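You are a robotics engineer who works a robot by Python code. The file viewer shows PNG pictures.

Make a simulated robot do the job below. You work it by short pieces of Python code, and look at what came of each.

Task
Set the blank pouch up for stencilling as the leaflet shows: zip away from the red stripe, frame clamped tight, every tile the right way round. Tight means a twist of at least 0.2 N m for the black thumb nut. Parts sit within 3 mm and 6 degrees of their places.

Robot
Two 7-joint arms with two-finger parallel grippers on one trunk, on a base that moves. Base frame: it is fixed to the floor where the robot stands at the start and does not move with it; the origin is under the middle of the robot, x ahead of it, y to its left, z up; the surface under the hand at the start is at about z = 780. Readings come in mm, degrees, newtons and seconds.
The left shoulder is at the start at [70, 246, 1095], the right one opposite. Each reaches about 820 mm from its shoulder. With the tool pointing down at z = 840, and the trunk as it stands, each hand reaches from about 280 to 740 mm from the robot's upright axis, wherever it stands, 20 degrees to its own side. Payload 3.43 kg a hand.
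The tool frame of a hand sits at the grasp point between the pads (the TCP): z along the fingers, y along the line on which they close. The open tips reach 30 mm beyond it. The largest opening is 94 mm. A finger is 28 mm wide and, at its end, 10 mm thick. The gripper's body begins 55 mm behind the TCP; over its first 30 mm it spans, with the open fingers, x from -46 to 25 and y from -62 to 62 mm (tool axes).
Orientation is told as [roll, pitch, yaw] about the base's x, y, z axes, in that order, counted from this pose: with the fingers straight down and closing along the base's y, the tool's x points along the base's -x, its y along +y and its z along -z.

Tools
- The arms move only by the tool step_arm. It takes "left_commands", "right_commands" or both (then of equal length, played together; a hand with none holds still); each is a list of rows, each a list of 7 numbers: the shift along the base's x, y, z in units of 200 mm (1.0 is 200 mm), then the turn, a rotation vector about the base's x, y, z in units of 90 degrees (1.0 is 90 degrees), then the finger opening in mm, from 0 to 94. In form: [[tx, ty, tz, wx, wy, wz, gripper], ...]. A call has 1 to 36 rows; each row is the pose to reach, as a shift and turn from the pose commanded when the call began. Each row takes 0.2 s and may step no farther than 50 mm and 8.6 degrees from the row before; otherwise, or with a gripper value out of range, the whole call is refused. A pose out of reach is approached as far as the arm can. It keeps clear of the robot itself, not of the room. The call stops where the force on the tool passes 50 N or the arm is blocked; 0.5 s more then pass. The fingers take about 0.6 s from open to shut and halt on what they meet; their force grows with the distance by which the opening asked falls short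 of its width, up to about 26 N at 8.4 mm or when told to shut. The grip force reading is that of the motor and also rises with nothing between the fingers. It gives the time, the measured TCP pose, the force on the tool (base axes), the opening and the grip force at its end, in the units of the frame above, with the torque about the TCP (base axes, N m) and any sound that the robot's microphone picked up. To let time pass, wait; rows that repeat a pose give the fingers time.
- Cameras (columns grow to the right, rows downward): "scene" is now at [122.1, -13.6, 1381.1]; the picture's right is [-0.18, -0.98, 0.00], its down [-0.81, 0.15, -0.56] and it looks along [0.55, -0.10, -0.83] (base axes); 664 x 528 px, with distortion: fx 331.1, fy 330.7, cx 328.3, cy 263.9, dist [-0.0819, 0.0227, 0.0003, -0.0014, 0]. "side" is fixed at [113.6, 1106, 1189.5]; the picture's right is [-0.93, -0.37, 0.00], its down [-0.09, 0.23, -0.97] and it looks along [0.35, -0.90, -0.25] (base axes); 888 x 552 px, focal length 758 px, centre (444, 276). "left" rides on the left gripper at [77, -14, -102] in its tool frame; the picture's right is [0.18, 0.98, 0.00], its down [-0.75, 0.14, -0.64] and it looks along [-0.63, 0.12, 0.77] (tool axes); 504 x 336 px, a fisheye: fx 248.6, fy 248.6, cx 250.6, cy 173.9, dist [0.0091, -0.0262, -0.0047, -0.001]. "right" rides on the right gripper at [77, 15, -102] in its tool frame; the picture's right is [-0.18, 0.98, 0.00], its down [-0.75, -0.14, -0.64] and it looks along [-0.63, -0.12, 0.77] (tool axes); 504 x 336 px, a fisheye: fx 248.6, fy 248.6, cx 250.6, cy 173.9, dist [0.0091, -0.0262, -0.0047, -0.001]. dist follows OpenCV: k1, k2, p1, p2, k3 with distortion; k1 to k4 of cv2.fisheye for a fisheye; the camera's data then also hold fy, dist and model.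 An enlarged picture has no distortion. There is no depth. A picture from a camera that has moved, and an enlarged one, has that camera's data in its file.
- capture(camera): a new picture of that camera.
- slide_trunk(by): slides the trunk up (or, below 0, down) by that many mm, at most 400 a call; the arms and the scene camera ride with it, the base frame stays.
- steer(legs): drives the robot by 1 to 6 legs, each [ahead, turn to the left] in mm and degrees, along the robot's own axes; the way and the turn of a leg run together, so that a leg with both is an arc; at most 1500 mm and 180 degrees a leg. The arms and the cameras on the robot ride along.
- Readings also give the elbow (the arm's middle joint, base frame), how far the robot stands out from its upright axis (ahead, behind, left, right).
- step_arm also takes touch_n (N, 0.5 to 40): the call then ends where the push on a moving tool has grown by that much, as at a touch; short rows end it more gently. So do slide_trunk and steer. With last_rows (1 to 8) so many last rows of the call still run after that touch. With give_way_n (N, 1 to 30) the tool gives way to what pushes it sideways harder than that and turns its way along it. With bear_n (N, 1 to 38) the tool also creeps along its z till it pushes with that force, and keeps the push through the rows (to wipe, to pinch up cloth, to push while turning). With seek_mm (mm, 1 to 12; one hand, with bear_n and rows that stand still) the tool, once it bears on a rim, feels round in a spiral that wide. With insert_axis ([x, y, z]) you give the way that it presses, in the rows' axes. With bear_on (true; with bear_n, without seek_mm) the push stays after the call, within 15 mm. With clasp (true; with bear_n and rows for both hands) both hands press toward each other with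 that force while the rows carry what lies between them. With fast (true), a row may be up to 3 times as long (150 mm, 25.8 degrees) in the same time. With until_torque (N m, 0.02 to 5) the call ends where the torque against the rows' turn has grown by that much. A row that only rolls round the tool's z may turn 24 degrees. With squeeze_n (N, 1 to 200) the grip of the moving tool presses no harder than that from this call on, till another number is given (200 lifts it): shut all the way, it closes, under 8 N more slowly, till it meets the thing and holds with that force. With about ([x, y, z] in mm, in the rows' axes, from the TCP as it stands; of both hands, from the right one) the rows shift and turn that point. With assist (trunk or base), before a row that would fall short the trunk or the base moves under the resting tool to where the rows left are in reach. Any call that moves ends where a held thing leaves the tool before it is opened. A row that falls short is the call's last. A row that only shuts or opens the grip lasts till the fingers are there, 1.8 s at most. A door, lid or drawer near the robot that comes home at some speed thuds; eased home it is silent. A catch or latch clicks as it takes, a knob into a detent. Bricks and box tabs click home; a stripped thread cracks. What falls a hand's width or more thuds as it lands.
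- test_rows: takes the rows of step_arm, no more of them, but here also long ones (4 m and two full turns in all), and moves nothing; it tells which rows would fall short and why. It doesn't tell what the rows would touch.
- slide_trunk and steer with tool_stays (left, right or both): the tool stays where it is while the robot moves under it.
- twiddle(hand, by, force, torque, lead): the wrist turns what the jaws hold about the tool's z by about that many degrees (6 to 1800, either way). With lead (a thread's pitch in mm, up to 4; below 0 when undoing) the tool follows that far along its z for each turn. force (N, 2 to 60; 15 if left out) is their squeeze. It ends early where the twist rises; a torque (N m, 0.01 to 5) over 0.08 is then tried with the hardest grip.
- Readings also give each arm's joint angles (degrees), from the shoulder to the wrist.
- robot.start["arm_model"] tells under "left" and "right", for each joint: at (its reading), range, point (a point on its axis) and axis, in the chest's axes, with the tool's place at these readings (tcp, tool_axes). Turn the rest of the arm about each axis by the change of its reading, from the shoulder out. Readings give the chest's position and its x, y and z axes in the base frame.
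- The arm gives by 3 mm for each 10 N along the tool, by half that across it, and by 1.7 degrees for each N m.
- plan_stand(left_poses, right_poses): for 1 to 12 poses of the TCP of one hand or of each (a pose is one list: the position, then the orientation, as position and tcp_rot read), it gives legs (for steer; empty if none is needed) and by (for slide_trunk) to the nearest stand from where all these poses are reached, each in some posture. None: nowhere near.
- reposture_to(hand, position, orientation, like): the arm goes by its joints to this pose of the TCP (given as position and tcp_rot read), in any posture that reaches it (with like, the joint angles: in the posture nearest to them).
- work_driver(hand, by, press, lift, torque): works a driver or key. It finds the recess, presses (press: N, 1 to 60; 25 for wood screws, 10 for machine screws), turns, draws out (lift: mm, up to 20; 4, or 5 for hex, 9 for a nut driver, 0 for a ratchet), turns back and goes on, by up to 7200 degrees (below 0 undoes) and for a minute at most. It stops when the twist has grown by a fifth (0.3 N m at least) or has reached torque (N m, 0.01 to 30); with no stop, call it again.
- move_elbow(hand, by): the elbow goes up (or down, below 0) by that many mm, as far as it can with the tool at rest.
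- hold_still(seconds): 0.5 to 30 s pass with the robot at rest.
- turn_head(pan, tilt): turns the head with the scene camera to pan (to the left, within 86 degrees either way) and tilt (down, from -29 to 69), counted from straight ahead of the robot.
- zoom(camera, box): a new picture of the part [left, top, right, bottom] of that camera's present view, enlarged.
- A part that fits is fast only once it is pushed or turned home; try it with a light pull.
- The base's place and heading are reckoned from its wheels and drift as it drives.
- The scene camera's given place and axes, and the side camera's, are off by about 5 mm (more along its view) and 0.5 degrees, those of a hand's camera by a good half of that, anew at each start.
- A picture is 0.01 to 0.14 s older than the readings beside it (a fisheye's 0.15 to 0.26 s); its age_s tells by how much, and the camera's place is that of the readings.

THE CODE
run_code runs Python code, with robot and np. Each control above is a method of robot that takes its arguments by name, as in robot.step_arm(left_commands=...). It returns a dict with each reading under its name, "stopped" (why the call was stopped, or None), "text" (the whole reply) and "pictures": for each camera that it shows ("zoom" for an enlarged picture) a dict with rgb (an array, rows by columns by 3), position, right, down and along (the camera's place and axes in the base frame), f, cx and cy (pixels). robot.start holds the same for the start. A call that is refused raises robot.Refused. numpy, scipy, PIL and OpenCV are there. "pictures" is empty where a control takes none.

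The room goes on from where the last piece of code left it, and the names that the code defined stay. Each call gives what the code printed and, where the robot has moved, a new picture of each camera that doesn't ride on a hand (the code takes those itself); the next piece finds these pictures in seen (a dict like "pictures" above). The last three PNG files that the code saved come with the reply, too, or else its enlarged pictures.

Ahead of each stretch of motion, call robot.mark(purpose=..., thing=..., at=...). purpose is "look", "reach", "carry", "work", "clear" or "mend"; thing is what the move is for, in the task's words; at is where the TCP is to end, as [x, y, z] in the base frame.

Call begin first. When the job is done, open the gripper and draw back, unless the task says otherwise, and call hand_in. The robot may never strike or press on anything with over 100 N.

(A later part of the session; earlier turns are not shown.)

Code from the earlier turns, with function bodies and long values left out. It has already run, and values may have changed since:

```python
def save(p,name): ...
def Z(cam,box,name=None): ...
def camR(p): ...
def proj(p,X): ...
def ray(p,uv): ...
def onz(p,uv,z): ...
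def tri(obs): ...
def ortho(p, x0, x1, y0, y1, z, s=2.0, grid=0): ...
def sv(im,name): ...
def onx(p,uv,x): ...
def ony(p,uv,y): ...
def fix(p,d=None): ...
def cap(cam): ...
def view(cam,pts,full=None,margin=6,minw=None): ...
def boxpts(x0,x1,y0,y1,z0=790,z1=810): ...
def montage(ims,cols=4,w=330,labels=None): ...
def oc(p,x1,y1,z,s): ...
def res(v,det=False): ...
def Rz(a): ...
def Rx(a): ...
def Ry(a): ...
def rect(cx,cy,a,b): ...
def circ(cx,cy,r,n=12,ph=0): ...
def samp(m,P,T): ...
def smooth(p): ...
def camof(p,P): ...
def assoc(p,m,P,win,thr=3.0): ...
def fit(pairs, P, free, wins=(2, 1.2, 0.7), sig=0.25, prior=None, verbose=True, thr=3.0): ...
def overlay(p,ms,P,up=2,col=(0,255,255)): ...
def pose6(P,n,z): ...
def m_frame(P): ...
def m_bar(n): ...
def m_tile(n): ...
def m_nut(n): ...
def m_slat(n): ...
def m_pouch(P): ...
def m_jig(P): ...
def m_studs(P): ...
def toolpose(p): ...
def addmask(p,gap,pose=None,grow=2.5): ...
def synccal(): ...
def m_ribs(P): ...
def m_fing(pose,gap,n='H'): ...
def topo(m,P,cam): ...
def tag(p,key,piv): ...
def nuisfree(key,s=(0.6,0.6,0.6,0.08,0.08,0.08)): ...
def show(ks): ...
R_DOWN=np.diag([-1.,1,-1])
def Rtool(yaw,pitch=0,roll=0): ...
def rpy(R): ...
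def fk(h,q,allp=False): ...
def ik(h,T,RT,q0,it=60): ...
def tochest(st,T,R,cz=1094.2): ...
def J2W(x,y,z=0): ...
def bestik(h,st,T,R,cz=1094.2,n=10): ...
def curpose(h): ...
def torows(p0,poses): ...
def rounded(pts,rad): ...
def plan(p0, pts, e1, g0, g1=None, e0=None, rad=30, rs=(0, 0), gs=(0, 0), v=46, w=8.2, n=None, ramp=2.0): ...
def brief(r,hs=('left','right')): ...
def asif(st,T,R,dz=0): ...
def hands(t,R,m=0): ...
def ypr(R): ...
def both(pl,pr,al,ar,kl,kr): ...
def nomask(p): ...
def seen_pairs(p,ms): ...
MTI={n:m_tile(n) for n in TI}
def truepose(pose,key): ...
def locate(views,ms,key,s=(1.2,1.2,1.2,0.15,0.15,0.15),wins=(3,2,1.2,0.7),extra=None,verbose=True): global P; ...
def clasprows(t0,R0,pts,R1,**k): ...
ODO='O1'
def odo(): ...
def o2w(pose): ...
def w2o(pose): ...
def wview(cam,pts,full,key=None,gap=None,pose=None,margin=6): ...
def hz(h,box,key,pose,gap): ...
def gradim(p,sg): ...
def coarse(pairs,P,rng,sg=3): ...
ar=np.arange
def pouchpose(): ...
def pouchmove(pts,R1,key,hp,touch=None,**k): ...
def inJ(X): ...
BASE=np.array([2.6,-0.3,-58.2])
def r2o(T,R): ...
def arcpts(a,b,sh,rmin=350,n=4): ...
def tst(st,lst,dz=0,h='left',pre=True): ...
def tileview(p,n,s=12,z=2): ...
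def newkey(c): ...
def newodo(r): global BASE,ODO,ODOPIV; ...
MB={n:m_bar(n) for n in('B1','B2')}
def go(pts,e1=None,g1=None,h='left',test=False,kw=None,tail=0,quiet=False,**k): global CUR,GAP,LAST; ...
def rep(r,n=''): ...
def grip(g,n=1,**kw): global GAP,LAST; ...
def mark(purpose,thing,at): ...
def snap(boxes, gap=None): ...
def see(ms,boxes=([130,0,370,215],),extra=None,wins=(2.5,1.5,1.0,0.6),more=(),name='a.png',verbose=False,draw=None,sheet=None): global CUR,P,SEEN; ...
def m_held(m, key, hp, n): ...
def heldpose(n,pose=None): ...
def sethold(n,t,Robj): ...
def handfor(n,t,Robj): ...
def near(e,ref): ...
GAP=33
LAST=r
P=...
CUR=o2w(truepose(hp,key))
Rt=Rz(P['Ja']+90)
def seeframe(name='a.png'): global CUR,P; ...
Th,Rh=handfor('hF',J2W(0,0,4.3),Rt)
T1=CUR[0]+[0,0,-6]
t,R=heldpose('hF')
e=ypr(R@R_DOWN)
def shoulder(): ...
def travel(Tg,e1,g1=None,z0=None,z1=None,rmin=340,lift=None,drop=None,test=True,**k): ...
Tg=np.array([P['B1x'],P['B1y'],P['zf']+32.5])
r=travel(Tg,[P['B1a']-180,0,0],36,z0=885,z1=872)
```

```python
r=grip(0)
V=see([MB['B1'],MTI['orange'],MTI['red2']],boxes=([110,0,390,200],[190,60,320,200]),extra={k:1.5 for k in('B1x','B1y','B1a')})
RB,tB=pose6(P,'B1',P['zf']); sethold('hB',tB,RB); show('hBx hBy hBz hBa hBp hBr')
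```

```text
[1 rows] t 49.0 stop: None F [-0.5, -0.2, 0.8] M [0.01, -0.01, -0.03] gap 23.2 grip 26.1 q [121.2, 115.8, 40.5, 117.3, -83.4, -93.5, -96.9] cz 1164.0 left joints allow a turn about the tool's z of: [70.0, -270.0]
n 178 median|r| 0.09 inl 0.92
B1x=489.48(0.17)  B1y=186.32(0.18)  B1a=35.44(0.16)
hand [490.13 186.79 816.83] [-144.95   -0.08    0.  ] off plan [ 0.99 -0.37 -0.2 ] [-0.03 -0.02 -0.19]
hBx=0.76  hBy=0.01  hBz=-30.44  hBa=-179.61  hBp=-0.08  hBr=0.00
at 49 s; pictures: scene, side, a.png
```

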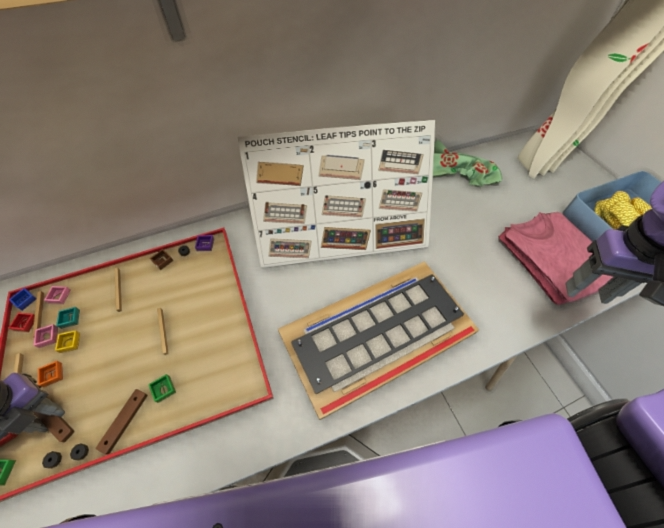

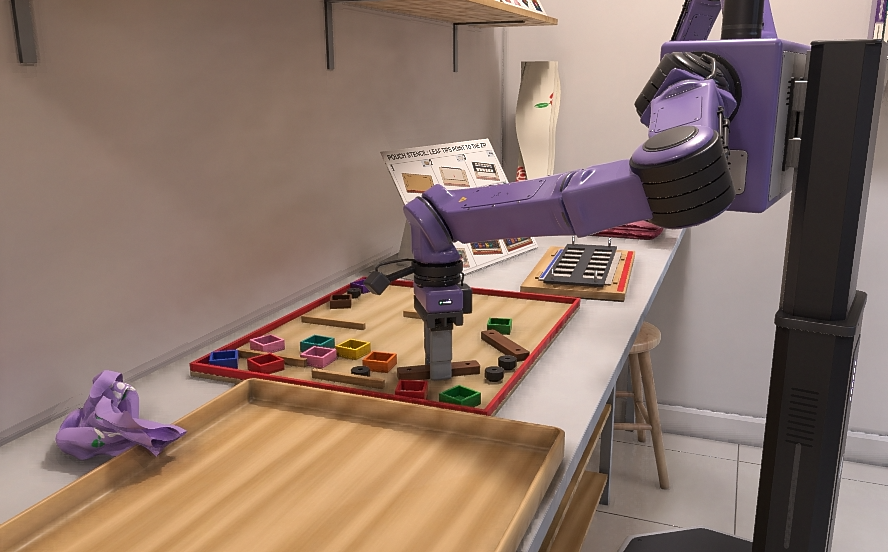

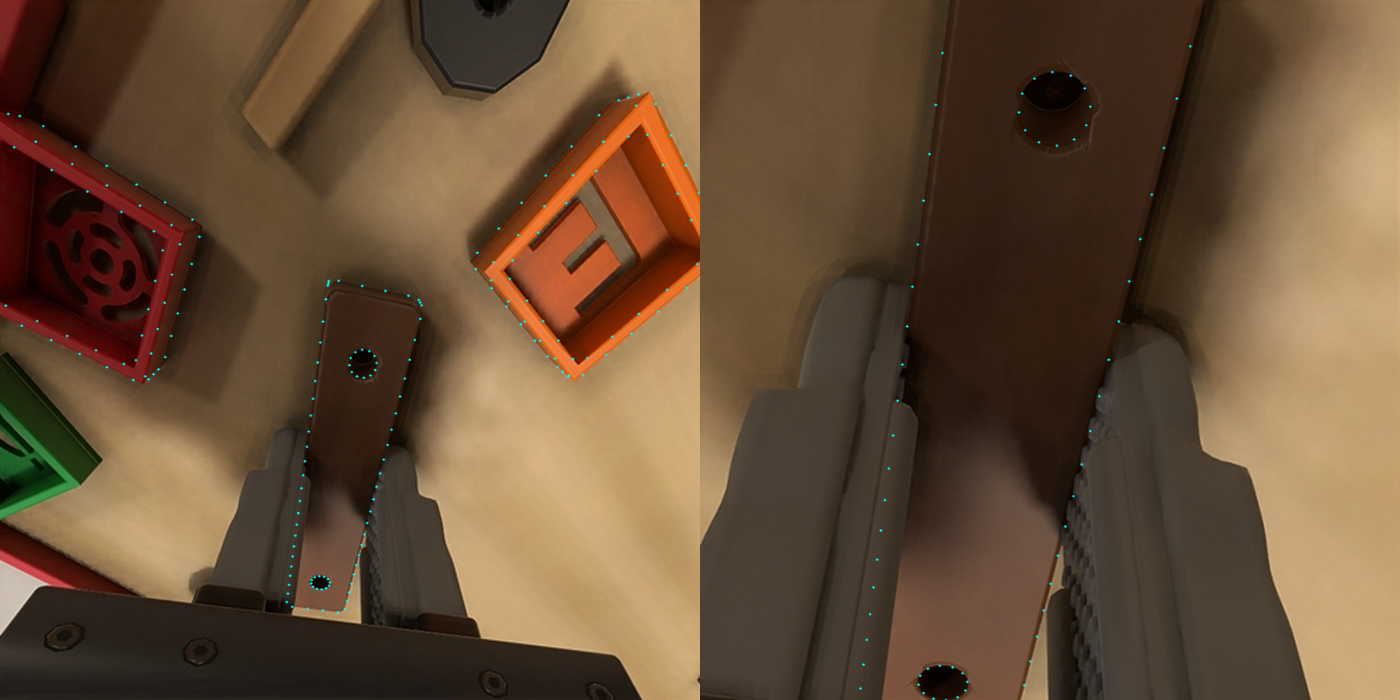

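```python
P['Dlo']=11
def seebar(ys,name='a.png'):
    global P,CUR
    zs=view('side',[J2W(x,ys+y,z) for x in(-65,65) for y in(-15,15) for z in(0,55)])
    fs=cap('scene'); kS=newkey('S')
    for k in nuisfree(kS): P[k]=0.
    sc=wview('scene',[J2W(x,ys+y,z) for x in(-100,70) for y in(-35,35) for z in(0,50)],fs,kS)
    V,key,hp,full=snap([[110,0,390,200],[190,60,320,210]]); mh=m_held(MB['B1'],key,hp,'hB')
    pp=[(p,m) for p in V+[sc] for m in(mh,m_jig,m_frame,m_pouch)]+[(zs,mh)]
    P=fit(pp,P,{**nuisfree(key,(1.2,1.2,1.2,.12,.12,.12)),**nuisfree(kS,(1,1,1,.1,.1,.1)),**{k:0.4 for k in 'hBx hBy hBz hBa hBp hBr'.split()}},wins=(2.5,1.5,1,0.6),verbose=1)
    CUR=o2w(truepose(hp,key)); t,R=heldpose('hB'); print('bar in jig',inJ(t)-[0,ys,0],ypr(Rz(P['Ja']).T@R@R_DOWN))
    for a in(1,-1): x=inJ(t+R@[a*42,0,0]); print('  hole',x-[42*np.sign(x[0]),ys,0])
    sv(montage([overlay(p,[mh,m_jig,m_pouch,m_frame],P) for p in V+[sc,zs]],2,640),name)
Rt=Rz(P['Ja']); Th,Rh=handfor('hB',J2W(0,163,37.5),Rt); e1=near(ypr(Rh),-175); print(Th,e1)
mark('carry','clamp bar',handfor('hB',J2W(0,163,11),Rt)[0])
r=travel(Th,e1,z0=872,z1=893)
if r: seebar(163)
```

```text
[ 408.33 -309.93  864.55] [-175.22   -0.08    0.  ]
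[16 rows] t 52.8 stop: None F [-1.0, 0.1, 0.2] M [0.01, 0.01, -0.02] gap 22.9 grip 26.2 q [106.4, 9.8, 59.4, 116.6, -68.1, -68.5, -43.9] cz 1164.7 left joints allow a turn about the tool's z of: [130.0, -200.0]
n 594 median|r| 0.09 inl 0.88
hBx=0.69(0.13)  hBy=0.06(0.11)  hBz=-30.42(0.19)  hBa=-179.76(0.12)  hBp=-0.01(0.13)  hBr=0.04(0.32)
bar in jig [-1.04 -0.13 38.98] [ 0.1  -0.21 -0.04]
  hole [-1.04 -0.06 39.13]
  hole [-1.04 -0.21 38.83]
at 53 s; pictures: scene, side, a.png
```

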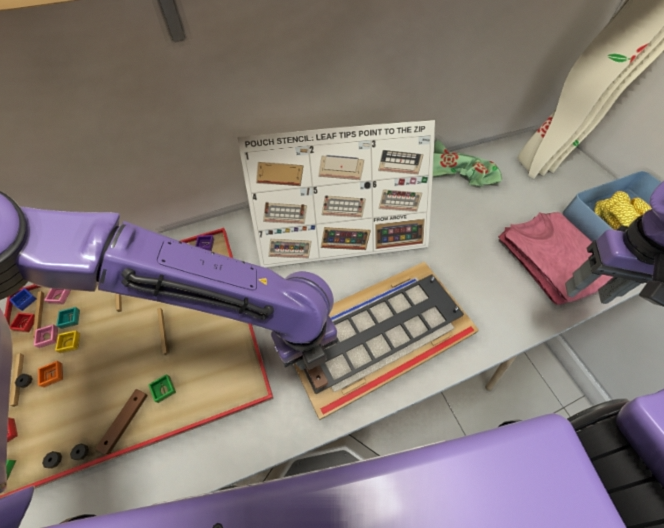

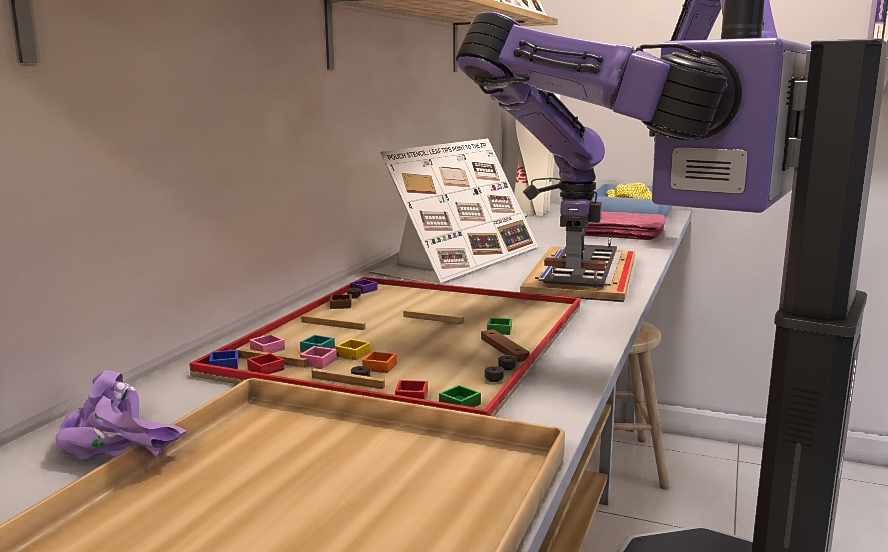

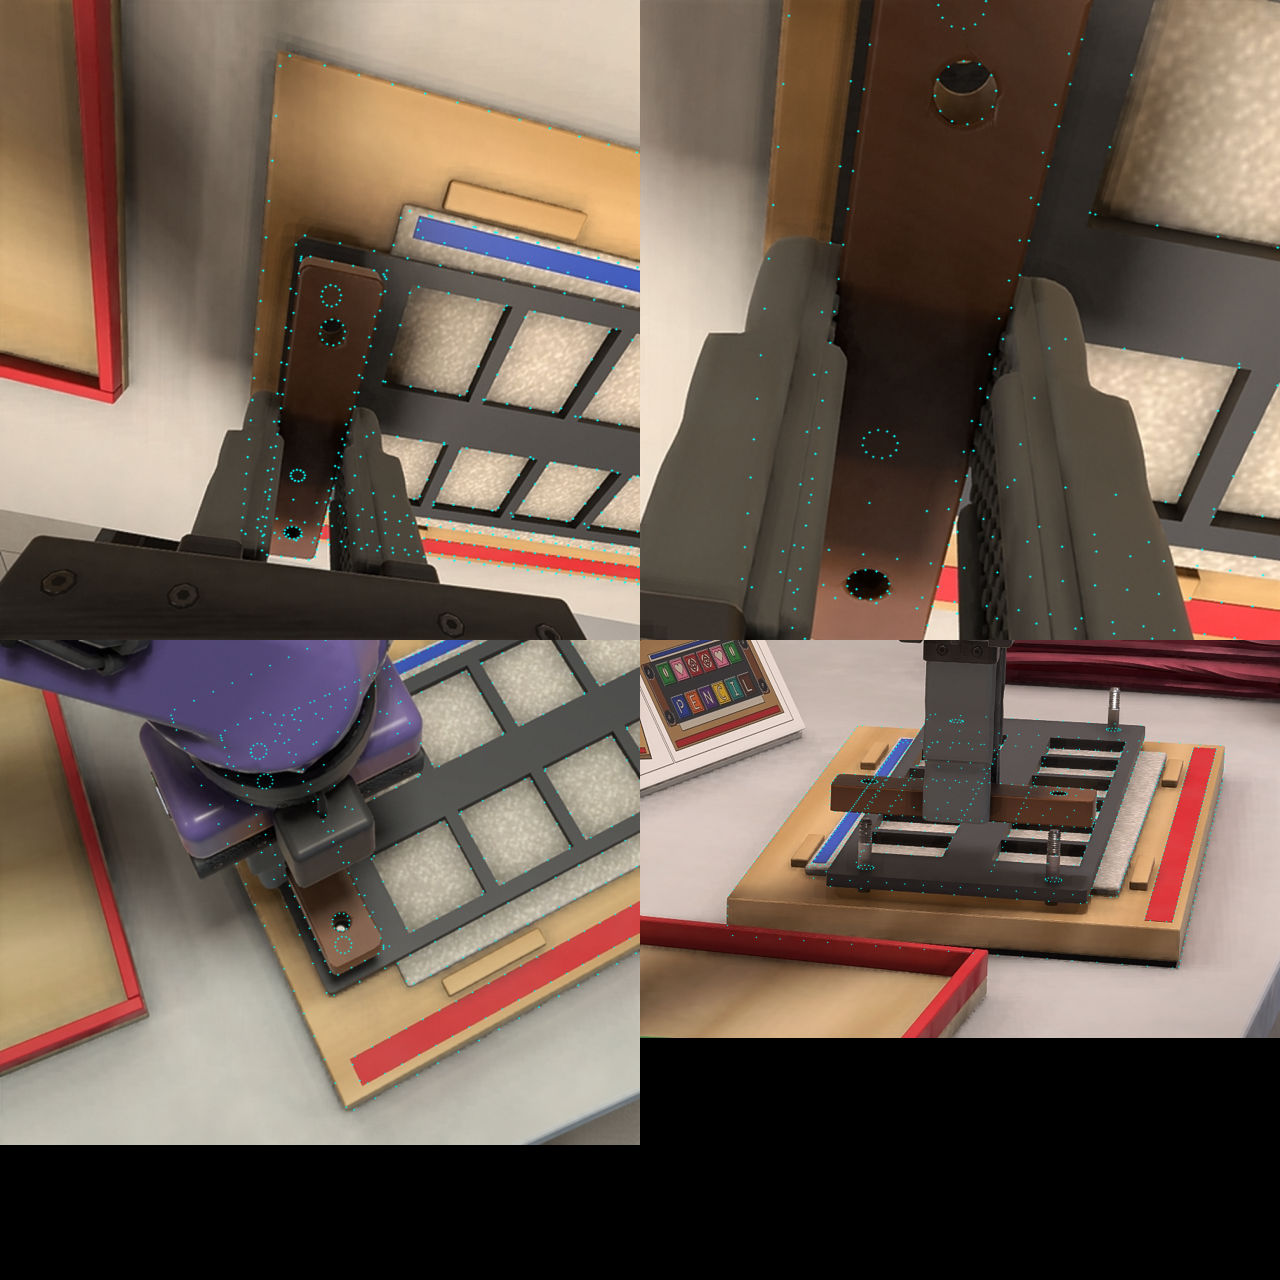

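```python
def setdown(n,tgt,Rt,zfree,touch=5,gain=0.9,v=3.5):
    Th,Rh=handfor(n,tgt,Rt); Th[:2]=CUR[0][:2]+gain*(Th[:2]-CUR[0][:2]); e1=near(ypr(Rh),ypr(CUR[1])[0])
    T1=np.r_[Th[:2],CUR[0][2]-zfree]; T0=CUR; L=CUR[0][2]-Th[2]
    ps=[(CUR[0]+(T1-CUR[0])*np.array([0.75,0.75,0.35]),Rh,GAP),(T1,Rh,GAP)]; z=T1[2]; step=1.5
    while z>Th[2]+1e-6:
        z=max(z-step,Th[2]); ps.append((np.r_[Th[:2],z],Rh,GAP)); step=min(v,step+0.7)
    return run(ps,dict(touch_n=touch))
def run(ps,kw=None):
    global CUR,GAP,LAST
    rows=torows(w2o(CUR),[(*w2o((T,R)),g) for T,R,g in ps]); r=robot.step_arm(left_commands=rows,**(kw or {})); LAST=r; GAP=ps[-1][2]; CUR=(ps[-1][0],ps[-1][1])
    if r['stopped']: CUR=o2w((np.array(r['left_position'],float),Rtool(*r['left_tcp_rot'][::-1])))
    rep(r,len(rows)); return r
r=setdown('hB',J2W(0,163,10.8),Rt,3.3); seebar(163)
```

```text
[11 rows] t 55.2 stop: None F [0.9, 0.2, 0.1] M [0.0, -0.05, 0.01] gap 22.9 grip 25.2 q [102.1, 8.8, 57.3, 114.0, -72.3, -67.1, -44.1] cz 1165.9 left joints allow a turn about the tool's z of: [130.0, -210.0]
n 527 median|r| 0.09 inl 0.81
hBx=0.81(0.14)  hBy=0.08(0.11)  hBz=-30.67(0.20)  hBa=-179.73(0.12)  hBp=-0.12(0.15)  hBr=0.11(0.33)
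bar in jig [ 0.78 -0.88 10.99] [0.28 0.08 0.24]
  hole [ 0.78 -0.67 10.93]
  hole [ 0.78 -1.08 11.05]
at 55 s; pictures: scene, side, a.png
```

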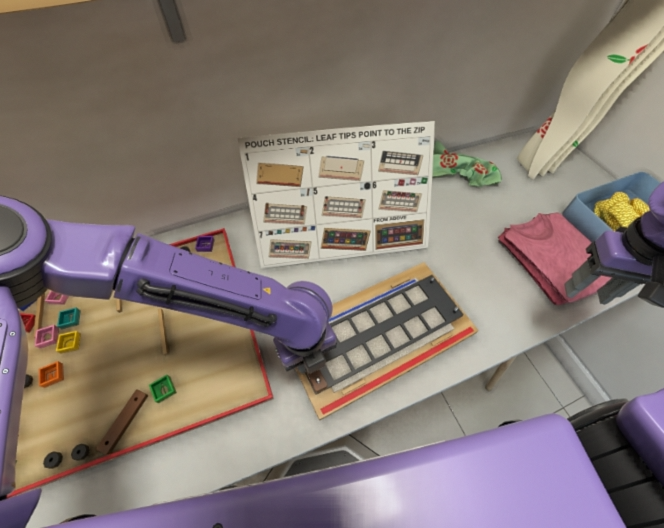

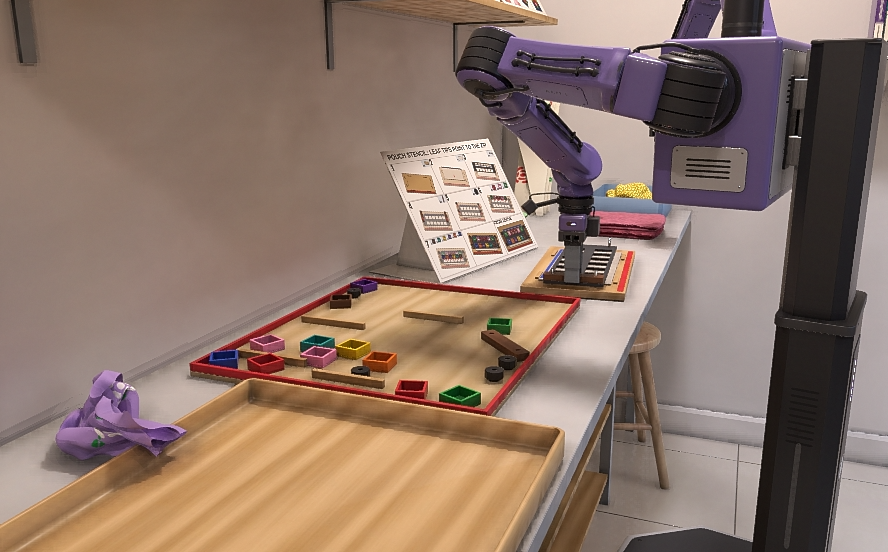

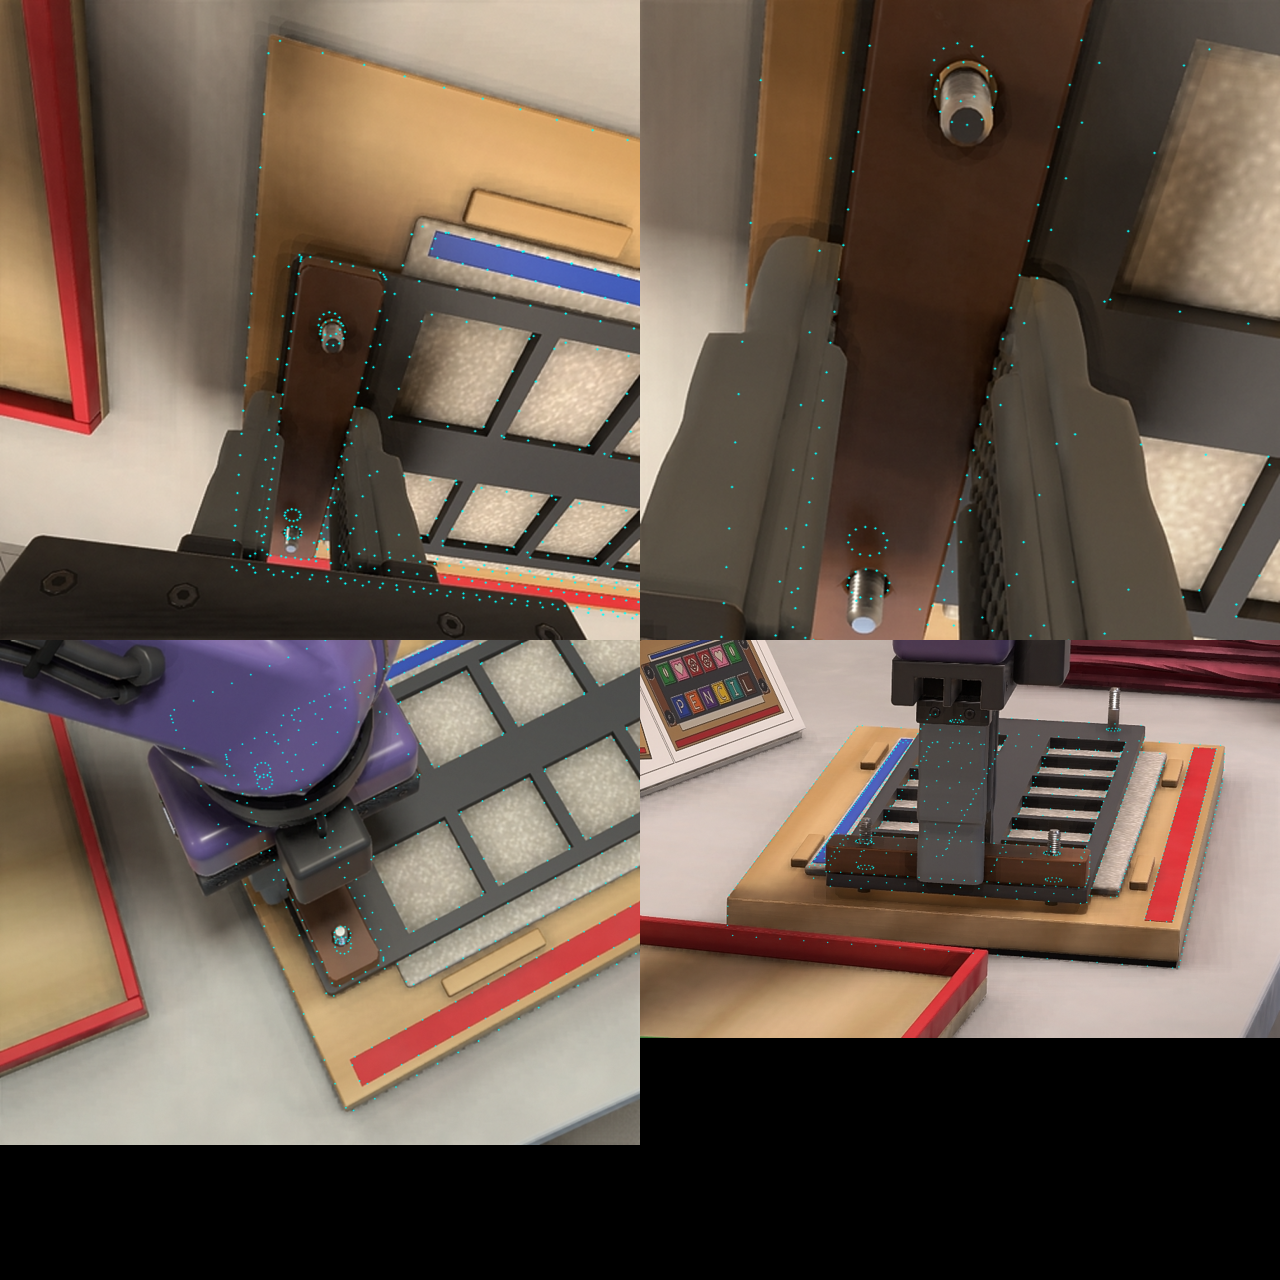

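```python
t,R=heldpose('hB'); P.update(B1x=t[0],B1y=t[1],B1z=P['Jz']+11,B1a=ypr(R@R_DOWN)[0])
mark('clear','clamp bar',CUR[0]+[0,0,45]); r=grip(36)
Tg=np.array([P['B2x'],P['B2y'],P['zf']+33]); mark('reach','clamp bar',Tg)
r=travel(Tg,[P['B2a']-180,0,0],36,z0=882,z1=866,rmin=310)
if r is None: r=travel(Tg,[P['B2a'],0,0],36,z0=882,z1=866,rmin=310,e0=near(ypr(CUR[1]),-175))
if r:
    V=see([MB['B2'],MTI['green2']],boxes=([110,0,390,200],))
    RB,tB=pose6(P,'B2',P['zf']); print(RB.T@(CUR[0]-tB))
```

```text
[1 rows] t 55.7 stop: None F [0.0, 0.0, 2.4] M [-0.06, -0.04, 0.03] gap 35.8 grip 0.2 q [102.0, 8.7, 57.2, 114.0, -72.6, -66.9, -44.0] cz 1165.9 left joints allow a turn about the tool's z of: [130.0, -210.0]
[13 rows] t 58.9 stop: None F [-0.7, -0.3, 0.3] M [-0.01, -0.02, 0.0] gap 35.8 grip 0.0 q [113.8, 105.2, 33.8, 137.7, -94.1, -87.3, -148.3] cz 1165.7 left joints allow a turn about the tool's z of: [20.0, -320.0]
n 131 median|r| 0.11 inl 0.86

hand [434.6   53.42 818.59] [135.59  -0.09  -0.16] off plan [-0.08  0.74 -0.81] [ 0.18 -0.04 -0.36]
[-0.57  0.47 32.19]
at 59 s; pictures: scene, side, a.png
```

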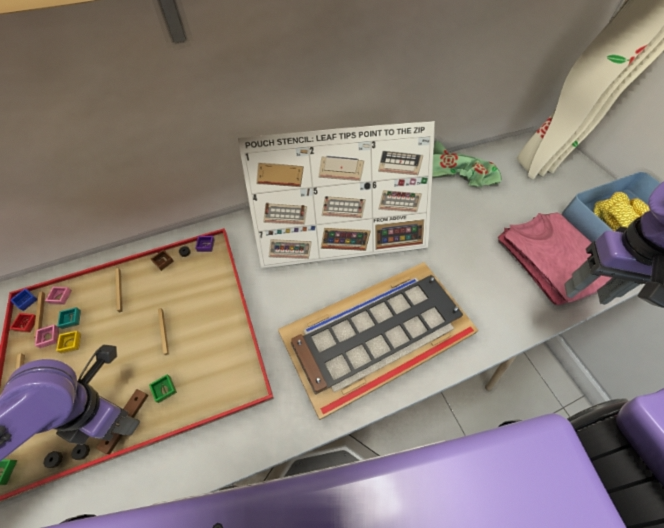

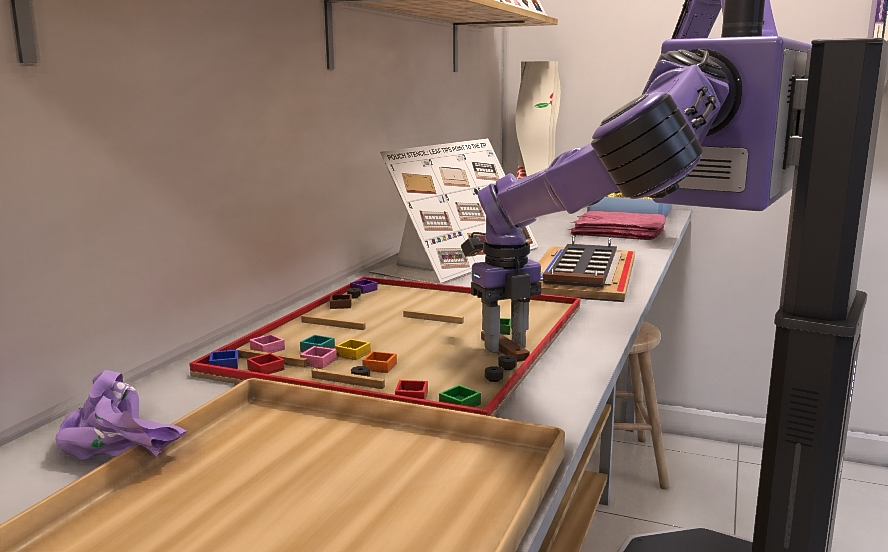

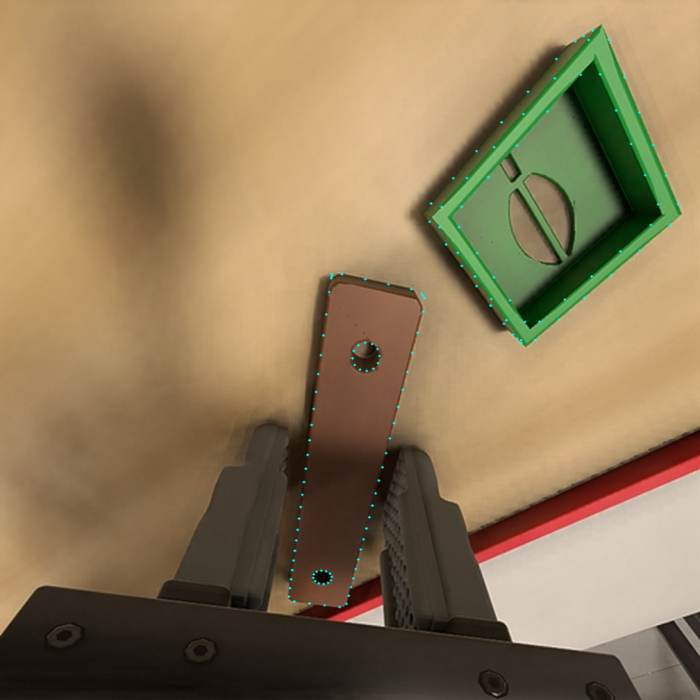

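```python
r=grip(0)
V=see([MB['B2'],MTI['green2']],boxes=([110,0,390,200],[190,60,320,200]),extra={k:1.5 for k in('B2x','B2y','B2a')},name=None)
RB,tB=pose6(P,'B2',P['zf']); sethold('hB',tB,RB); show('hBx hBy hBz hBa hBp hBr')
mark('carry','clamp bar',J2W(0,-163,43))
r=go([CUR[0]+[0,0,35],CUR[0]+[25,-5,65]],None,v=30,rad=15,test=True)
def turn(a):
    global CUR,LAST,CURO
    b0=BASE.copy(); To,Ro=w2o(CUR); Tr=Rz(b0[2]).T@(To-np.r_[b0[:2],0]); Rr=Rz(b0[2]).T@Ro
    r=robot.steer(legs=[[0,a]]); LAST=r; rep(r); print(r['robot x, y, heading']); newodo(r); CURO=r2o(Tr,Rr); CUR=o2w(CURO); return r
def reloc(ms,regs,name='a.png',extra=None,co=True,cms=None):
    global P,CUR,VREL
    fs=cap('scene'); kS=newkey('S'); co_=w2o(CUR)
    for k in nuisfree(kS): P[k]=0.
    VS=[wview('scene',b,fs,kS) for b in regs]; pp=sum([seen_pairs(p,ms) for p in VS],[])
    if co: P=coarse([(p,m) for p,m in pp if m not in(m_ribs,m_studs)],P,{ODO+'_5':ar(-2.5,2.51,.2),ODO+'_0':ar(-7.5,7.6,1.5),ODO+'_1':ar(-7.5,7.6,1.5)},sg=4)
    P=fit(pp,P,{ODO+'_0':4,ODO+'_1':4,ODO+'_5':1,**nuisfree(kS,(.7,.7,.7,.05,.05,.05)),**(extra or {})},wins=(3,2,1.2,0.7),verbose=2)
    CUR=o2w(co_); VREL=(VS,pp,kS); print('base world',o2w((np.r_[BASE[:2],0],np.eye(3)))[0],BASE[2]+P[ODO+'_5'])
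    if name: sv(montage([overlay(p,ms,P) for p in VS],min(3,len(VS)),640 if len(VS)<3 else 500),name)
JREG=[[J2W(x,y,z) for x in(-100,100) for y in ys for z in(0,35)] for ys in((40,190),(-190,-40))]
if r and r['stopped'] is None:
    r=turn(-27.4)
    reloc([m_jig,m_frame,m_pouch,MB['B1']],JREG)
```

```text
[1 rows] t 59.4 stop: None F [0.5, 0.4, -0.1] M [0.01, -0.02, -0.03] gap 22.7 grip 25.9 q [113.8, 105.2, 33.8, 137.7, -94.1, -87.2, -148.3] cz 1165.7 left joints allow a turn about the tool's z of: [20.0, -320.0]
n 142 median|r| 0.09 inl 0.93
B2x=434.36(0.24)  B2y=52.54(0.22)  B2a=-44.46(0.18)
hand [433.49  53.48 817.69] [135.57  -0.1   -0.13] off plan [-1.12  0.06 -0.9 ] [-0.02  0.02 -0.02]
hBx=-1.33  hBy=0.14  hBz=-31.29  hBa=179.97  hBp=-0.10  hBr=-0.13
[5 rows] t 60.8 stop: None F [0.3, 1.5, 0.6] M [0.04, 0.0, 0.03] gap 22.7 grip 26.6 q [116.3, 104.1, 45.6, 139.5, -77.7, -99.7, -144.0] cz 1165.7 left joints allow a turn about the tool's z of: [30.0, -310.0]
[ rows] t 62.7 stop: None F [-0.1, 0.1, -1.3] M [-0.02, 0.03, 0.01] gap 22.7 grip 25.7 q [116.4, 103.8, 45.6, 139.4, -77.6, -99.6, -144.0] cz 1165.2 
[94.7, -236.4, -36.8]
coarse {'O33_5': np.float64(-0.7), 'O33_0': np.float64(0.0), 'O33_1': np.float64(-1.5)} peak/median 1.97
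n 810 median|r| 0.10 inl 0.91
O33_0=-5.97(0.84)  O33_1=0.35(0.90)  O33_5=-1.27(0.06)  S34_0=-0.01(0.69)  S34_1=0.01(0.69)  S34_2=-0.02(0.35)  S34_3=0.00(0.04)  S34_4=0.01(0.04)  S34_5=0.00(0.05)
base world [  88.73 -236.05    0.  ] -38.06543841274646
at 63 s; pictures: scene, side, a.png
```

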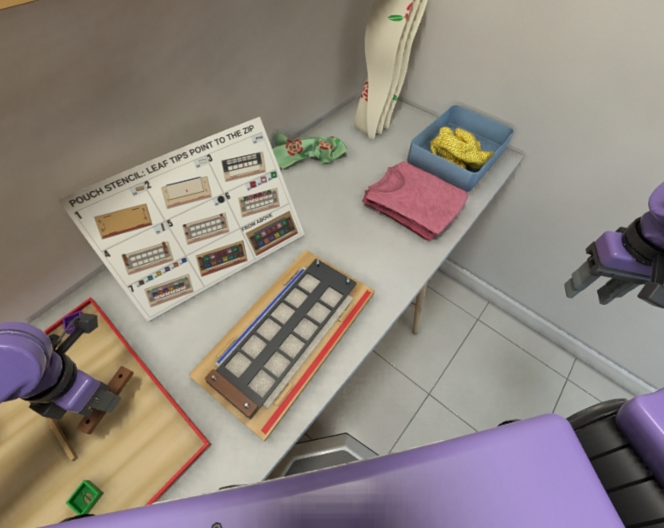

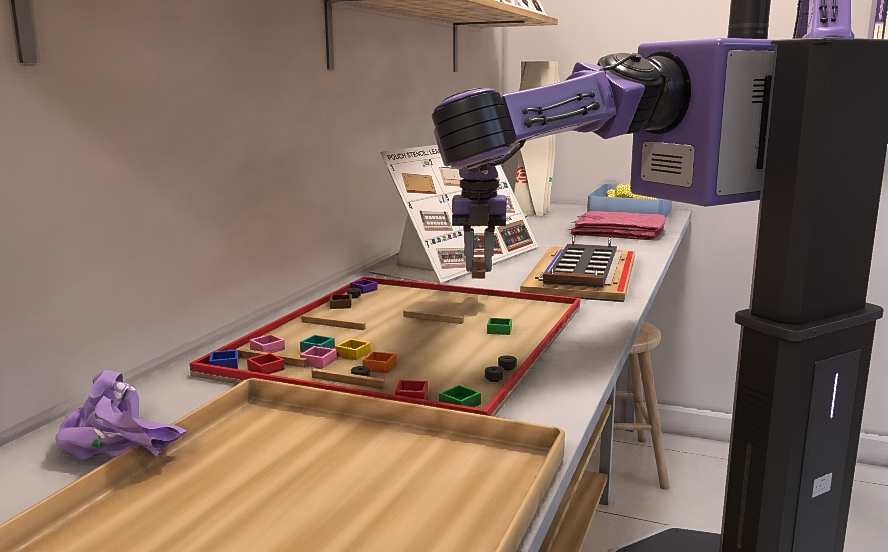

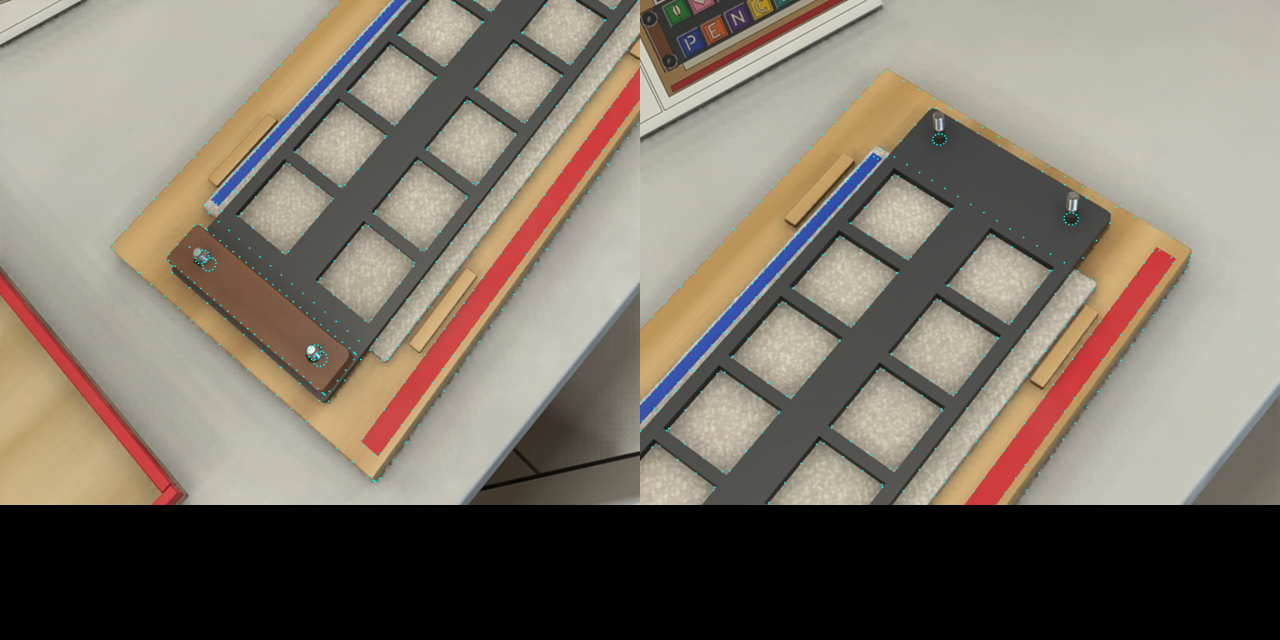

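```python
c2=o2w(toolpose(cap('left'))); print(CUR[0],c2[0],ypr(CUR[1]),ypr(c2[1])); CUR=c2
Rt=Rz(P['Ja']); Th,Rh=handfor('hB',J2W(0,-163,37.5),Rt); e1=near(ypr(Rh),-175); print(Th,e1)
r=go([np.r_[545,-330,895],np.r_[Th[:2],897],Th],e1,rad=[100,16],rs=(0,25),test=True)
if r: seebar(-163)
```

```text
[ 545.36 -152.28  882.69] [ 548.97 -155.33  883.88] [108.15  -0.1   -0.13] [108.17  -0.06   0.04]
[ 435.65 -634.74  865.4 ] [-174.79   -0.1    -0.13]
[14 rows] t 66.0 stop: None F [0.5, -0.3, -0.5] M [-0.01, -0.01, -0.01] gap 22.7 grip 25.7 q [95.4, -12.1, 58.2, 56.6, -43.3, -78.5, -52.6] cz 1167.5 left joints allow a turn about the tool's z of: [130.0, -130.0]
n 523 median|r| 0.10 inl 0.90
hBx=-1.41(0.12)  hBy=0.05(0.11)  hBz=-31.41(0.20)  hBa=179.88(0.12)  hBp=-0.17(0.15)  hBr=-0.21(0.34)
bar in jig [-0.    0.57 36.29] [0.01 0.06 0.07]
  hole [-0.    0.58 36.24]
  hole [-0.    0.56 36.33]
at 66 s; pictures: scene, side, a.png
```

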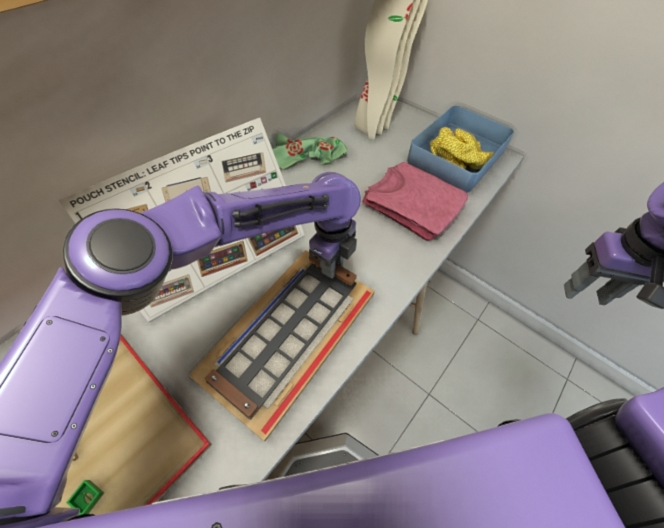

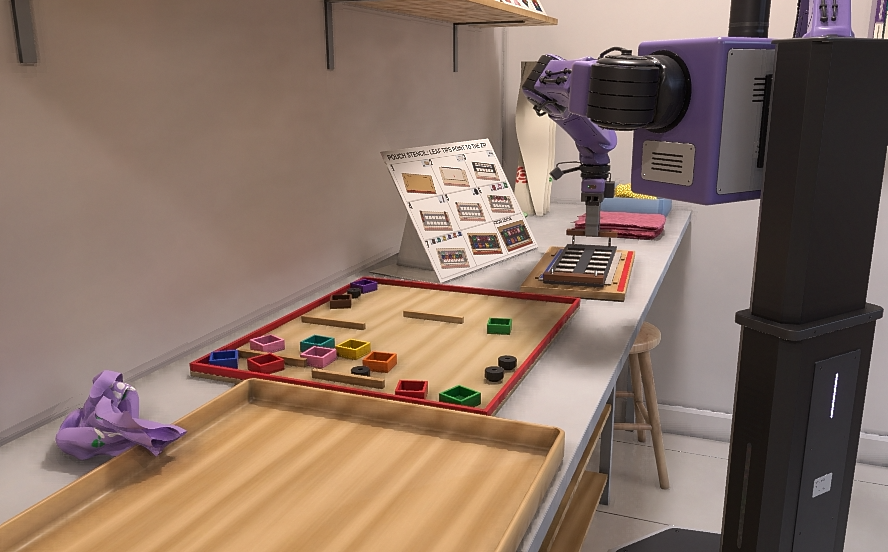

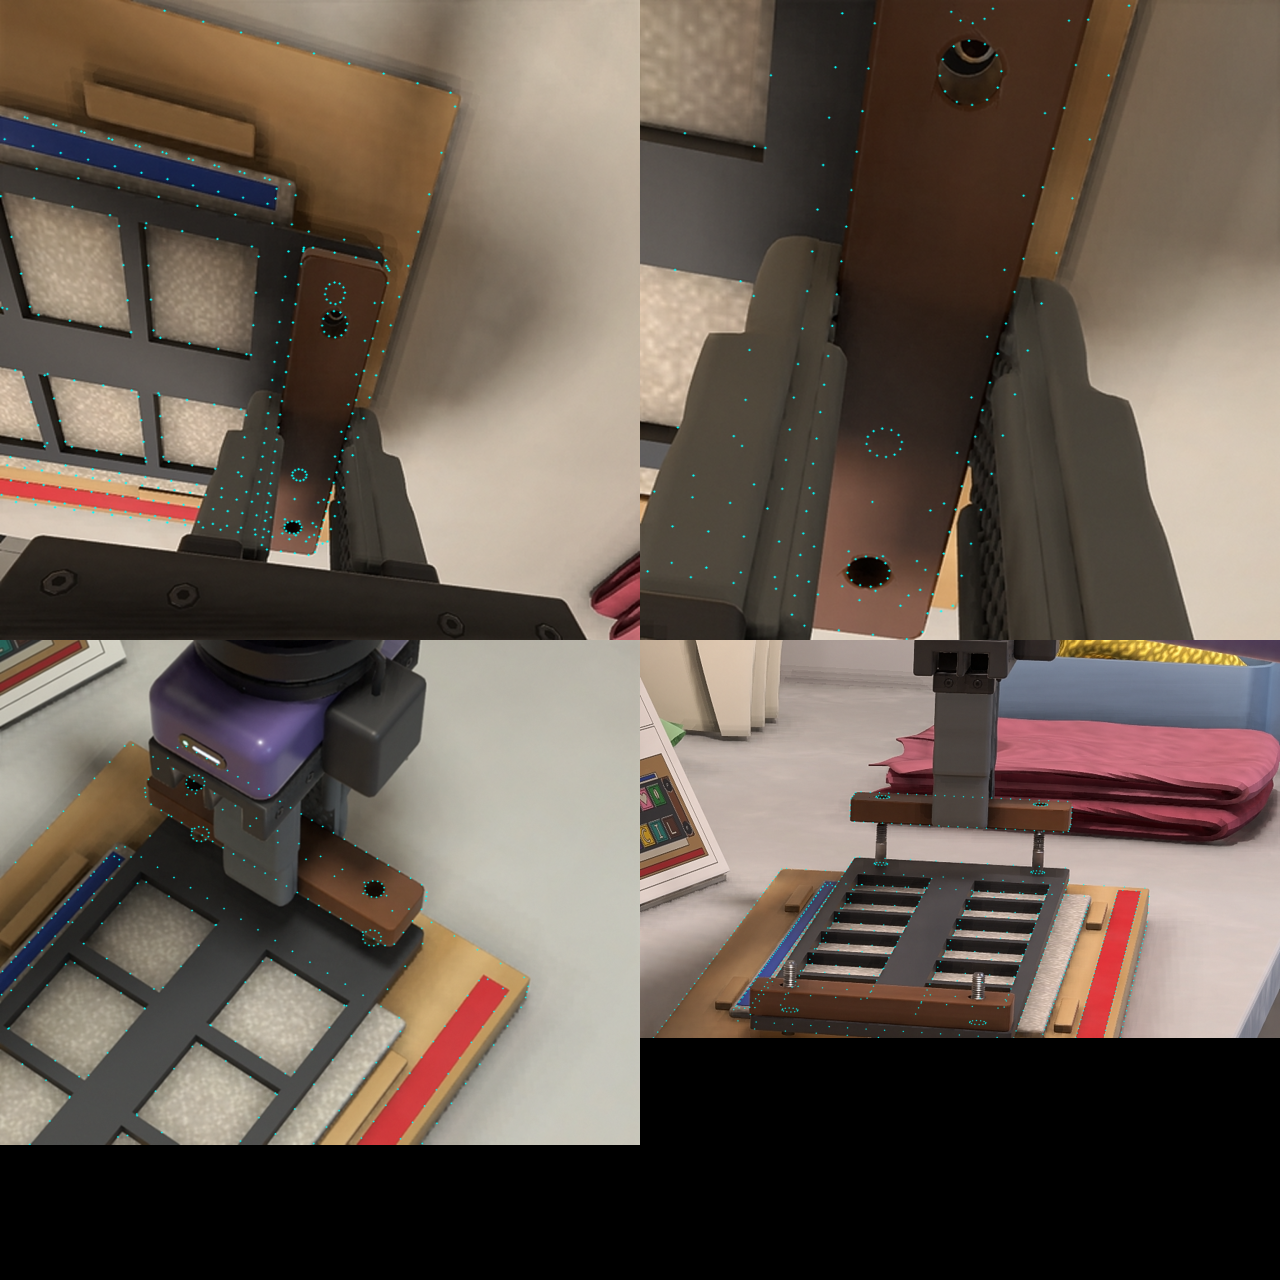

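```python
r=setdown('hB',J2W(0,-163,10.8),Rt,1.3,gain=0.7); seebar(-163)
```

```text
[11 rows] t 68.3 stop: stopped in row 9 (left hand): the force on the tool changed by as much as was asked; the commanded pose now lies on the row's line, as far along as the tool got F [0.4, -0.8, 0.4] M [-0.03, -0.06, 0.0] gap 22.7 grip 25.6 q [93.8, -13.0, 57.1, 55.1, -44.0, -77.1, -53.6] cz 1167.4 left joints allow a turn about the tool's z of: [130.0, -130.0] | stopped in row 9 (left hand): the force on the tool changed by as much as was asked; the commanded pose now lies on the row's line, as far along as the tool got
n 509 median|r| 0.08 inl 0.87
hBx=-1.50(0.12)  hBy=0.08(0.10)  hBz=-31.27(0.20)  hBa=179.95(0.12)  hBp=-0.17(0.14)  hBr=-0.22(0.32)
bar in jig [-0.15  0.19 22.47] [ 0.03 -0.03 -0.04]
  hole [-0.15  0.21 22.49]
  hole [-0.15  0.17 22.45]
at 68 s; pictures: scene, side, a.png
```

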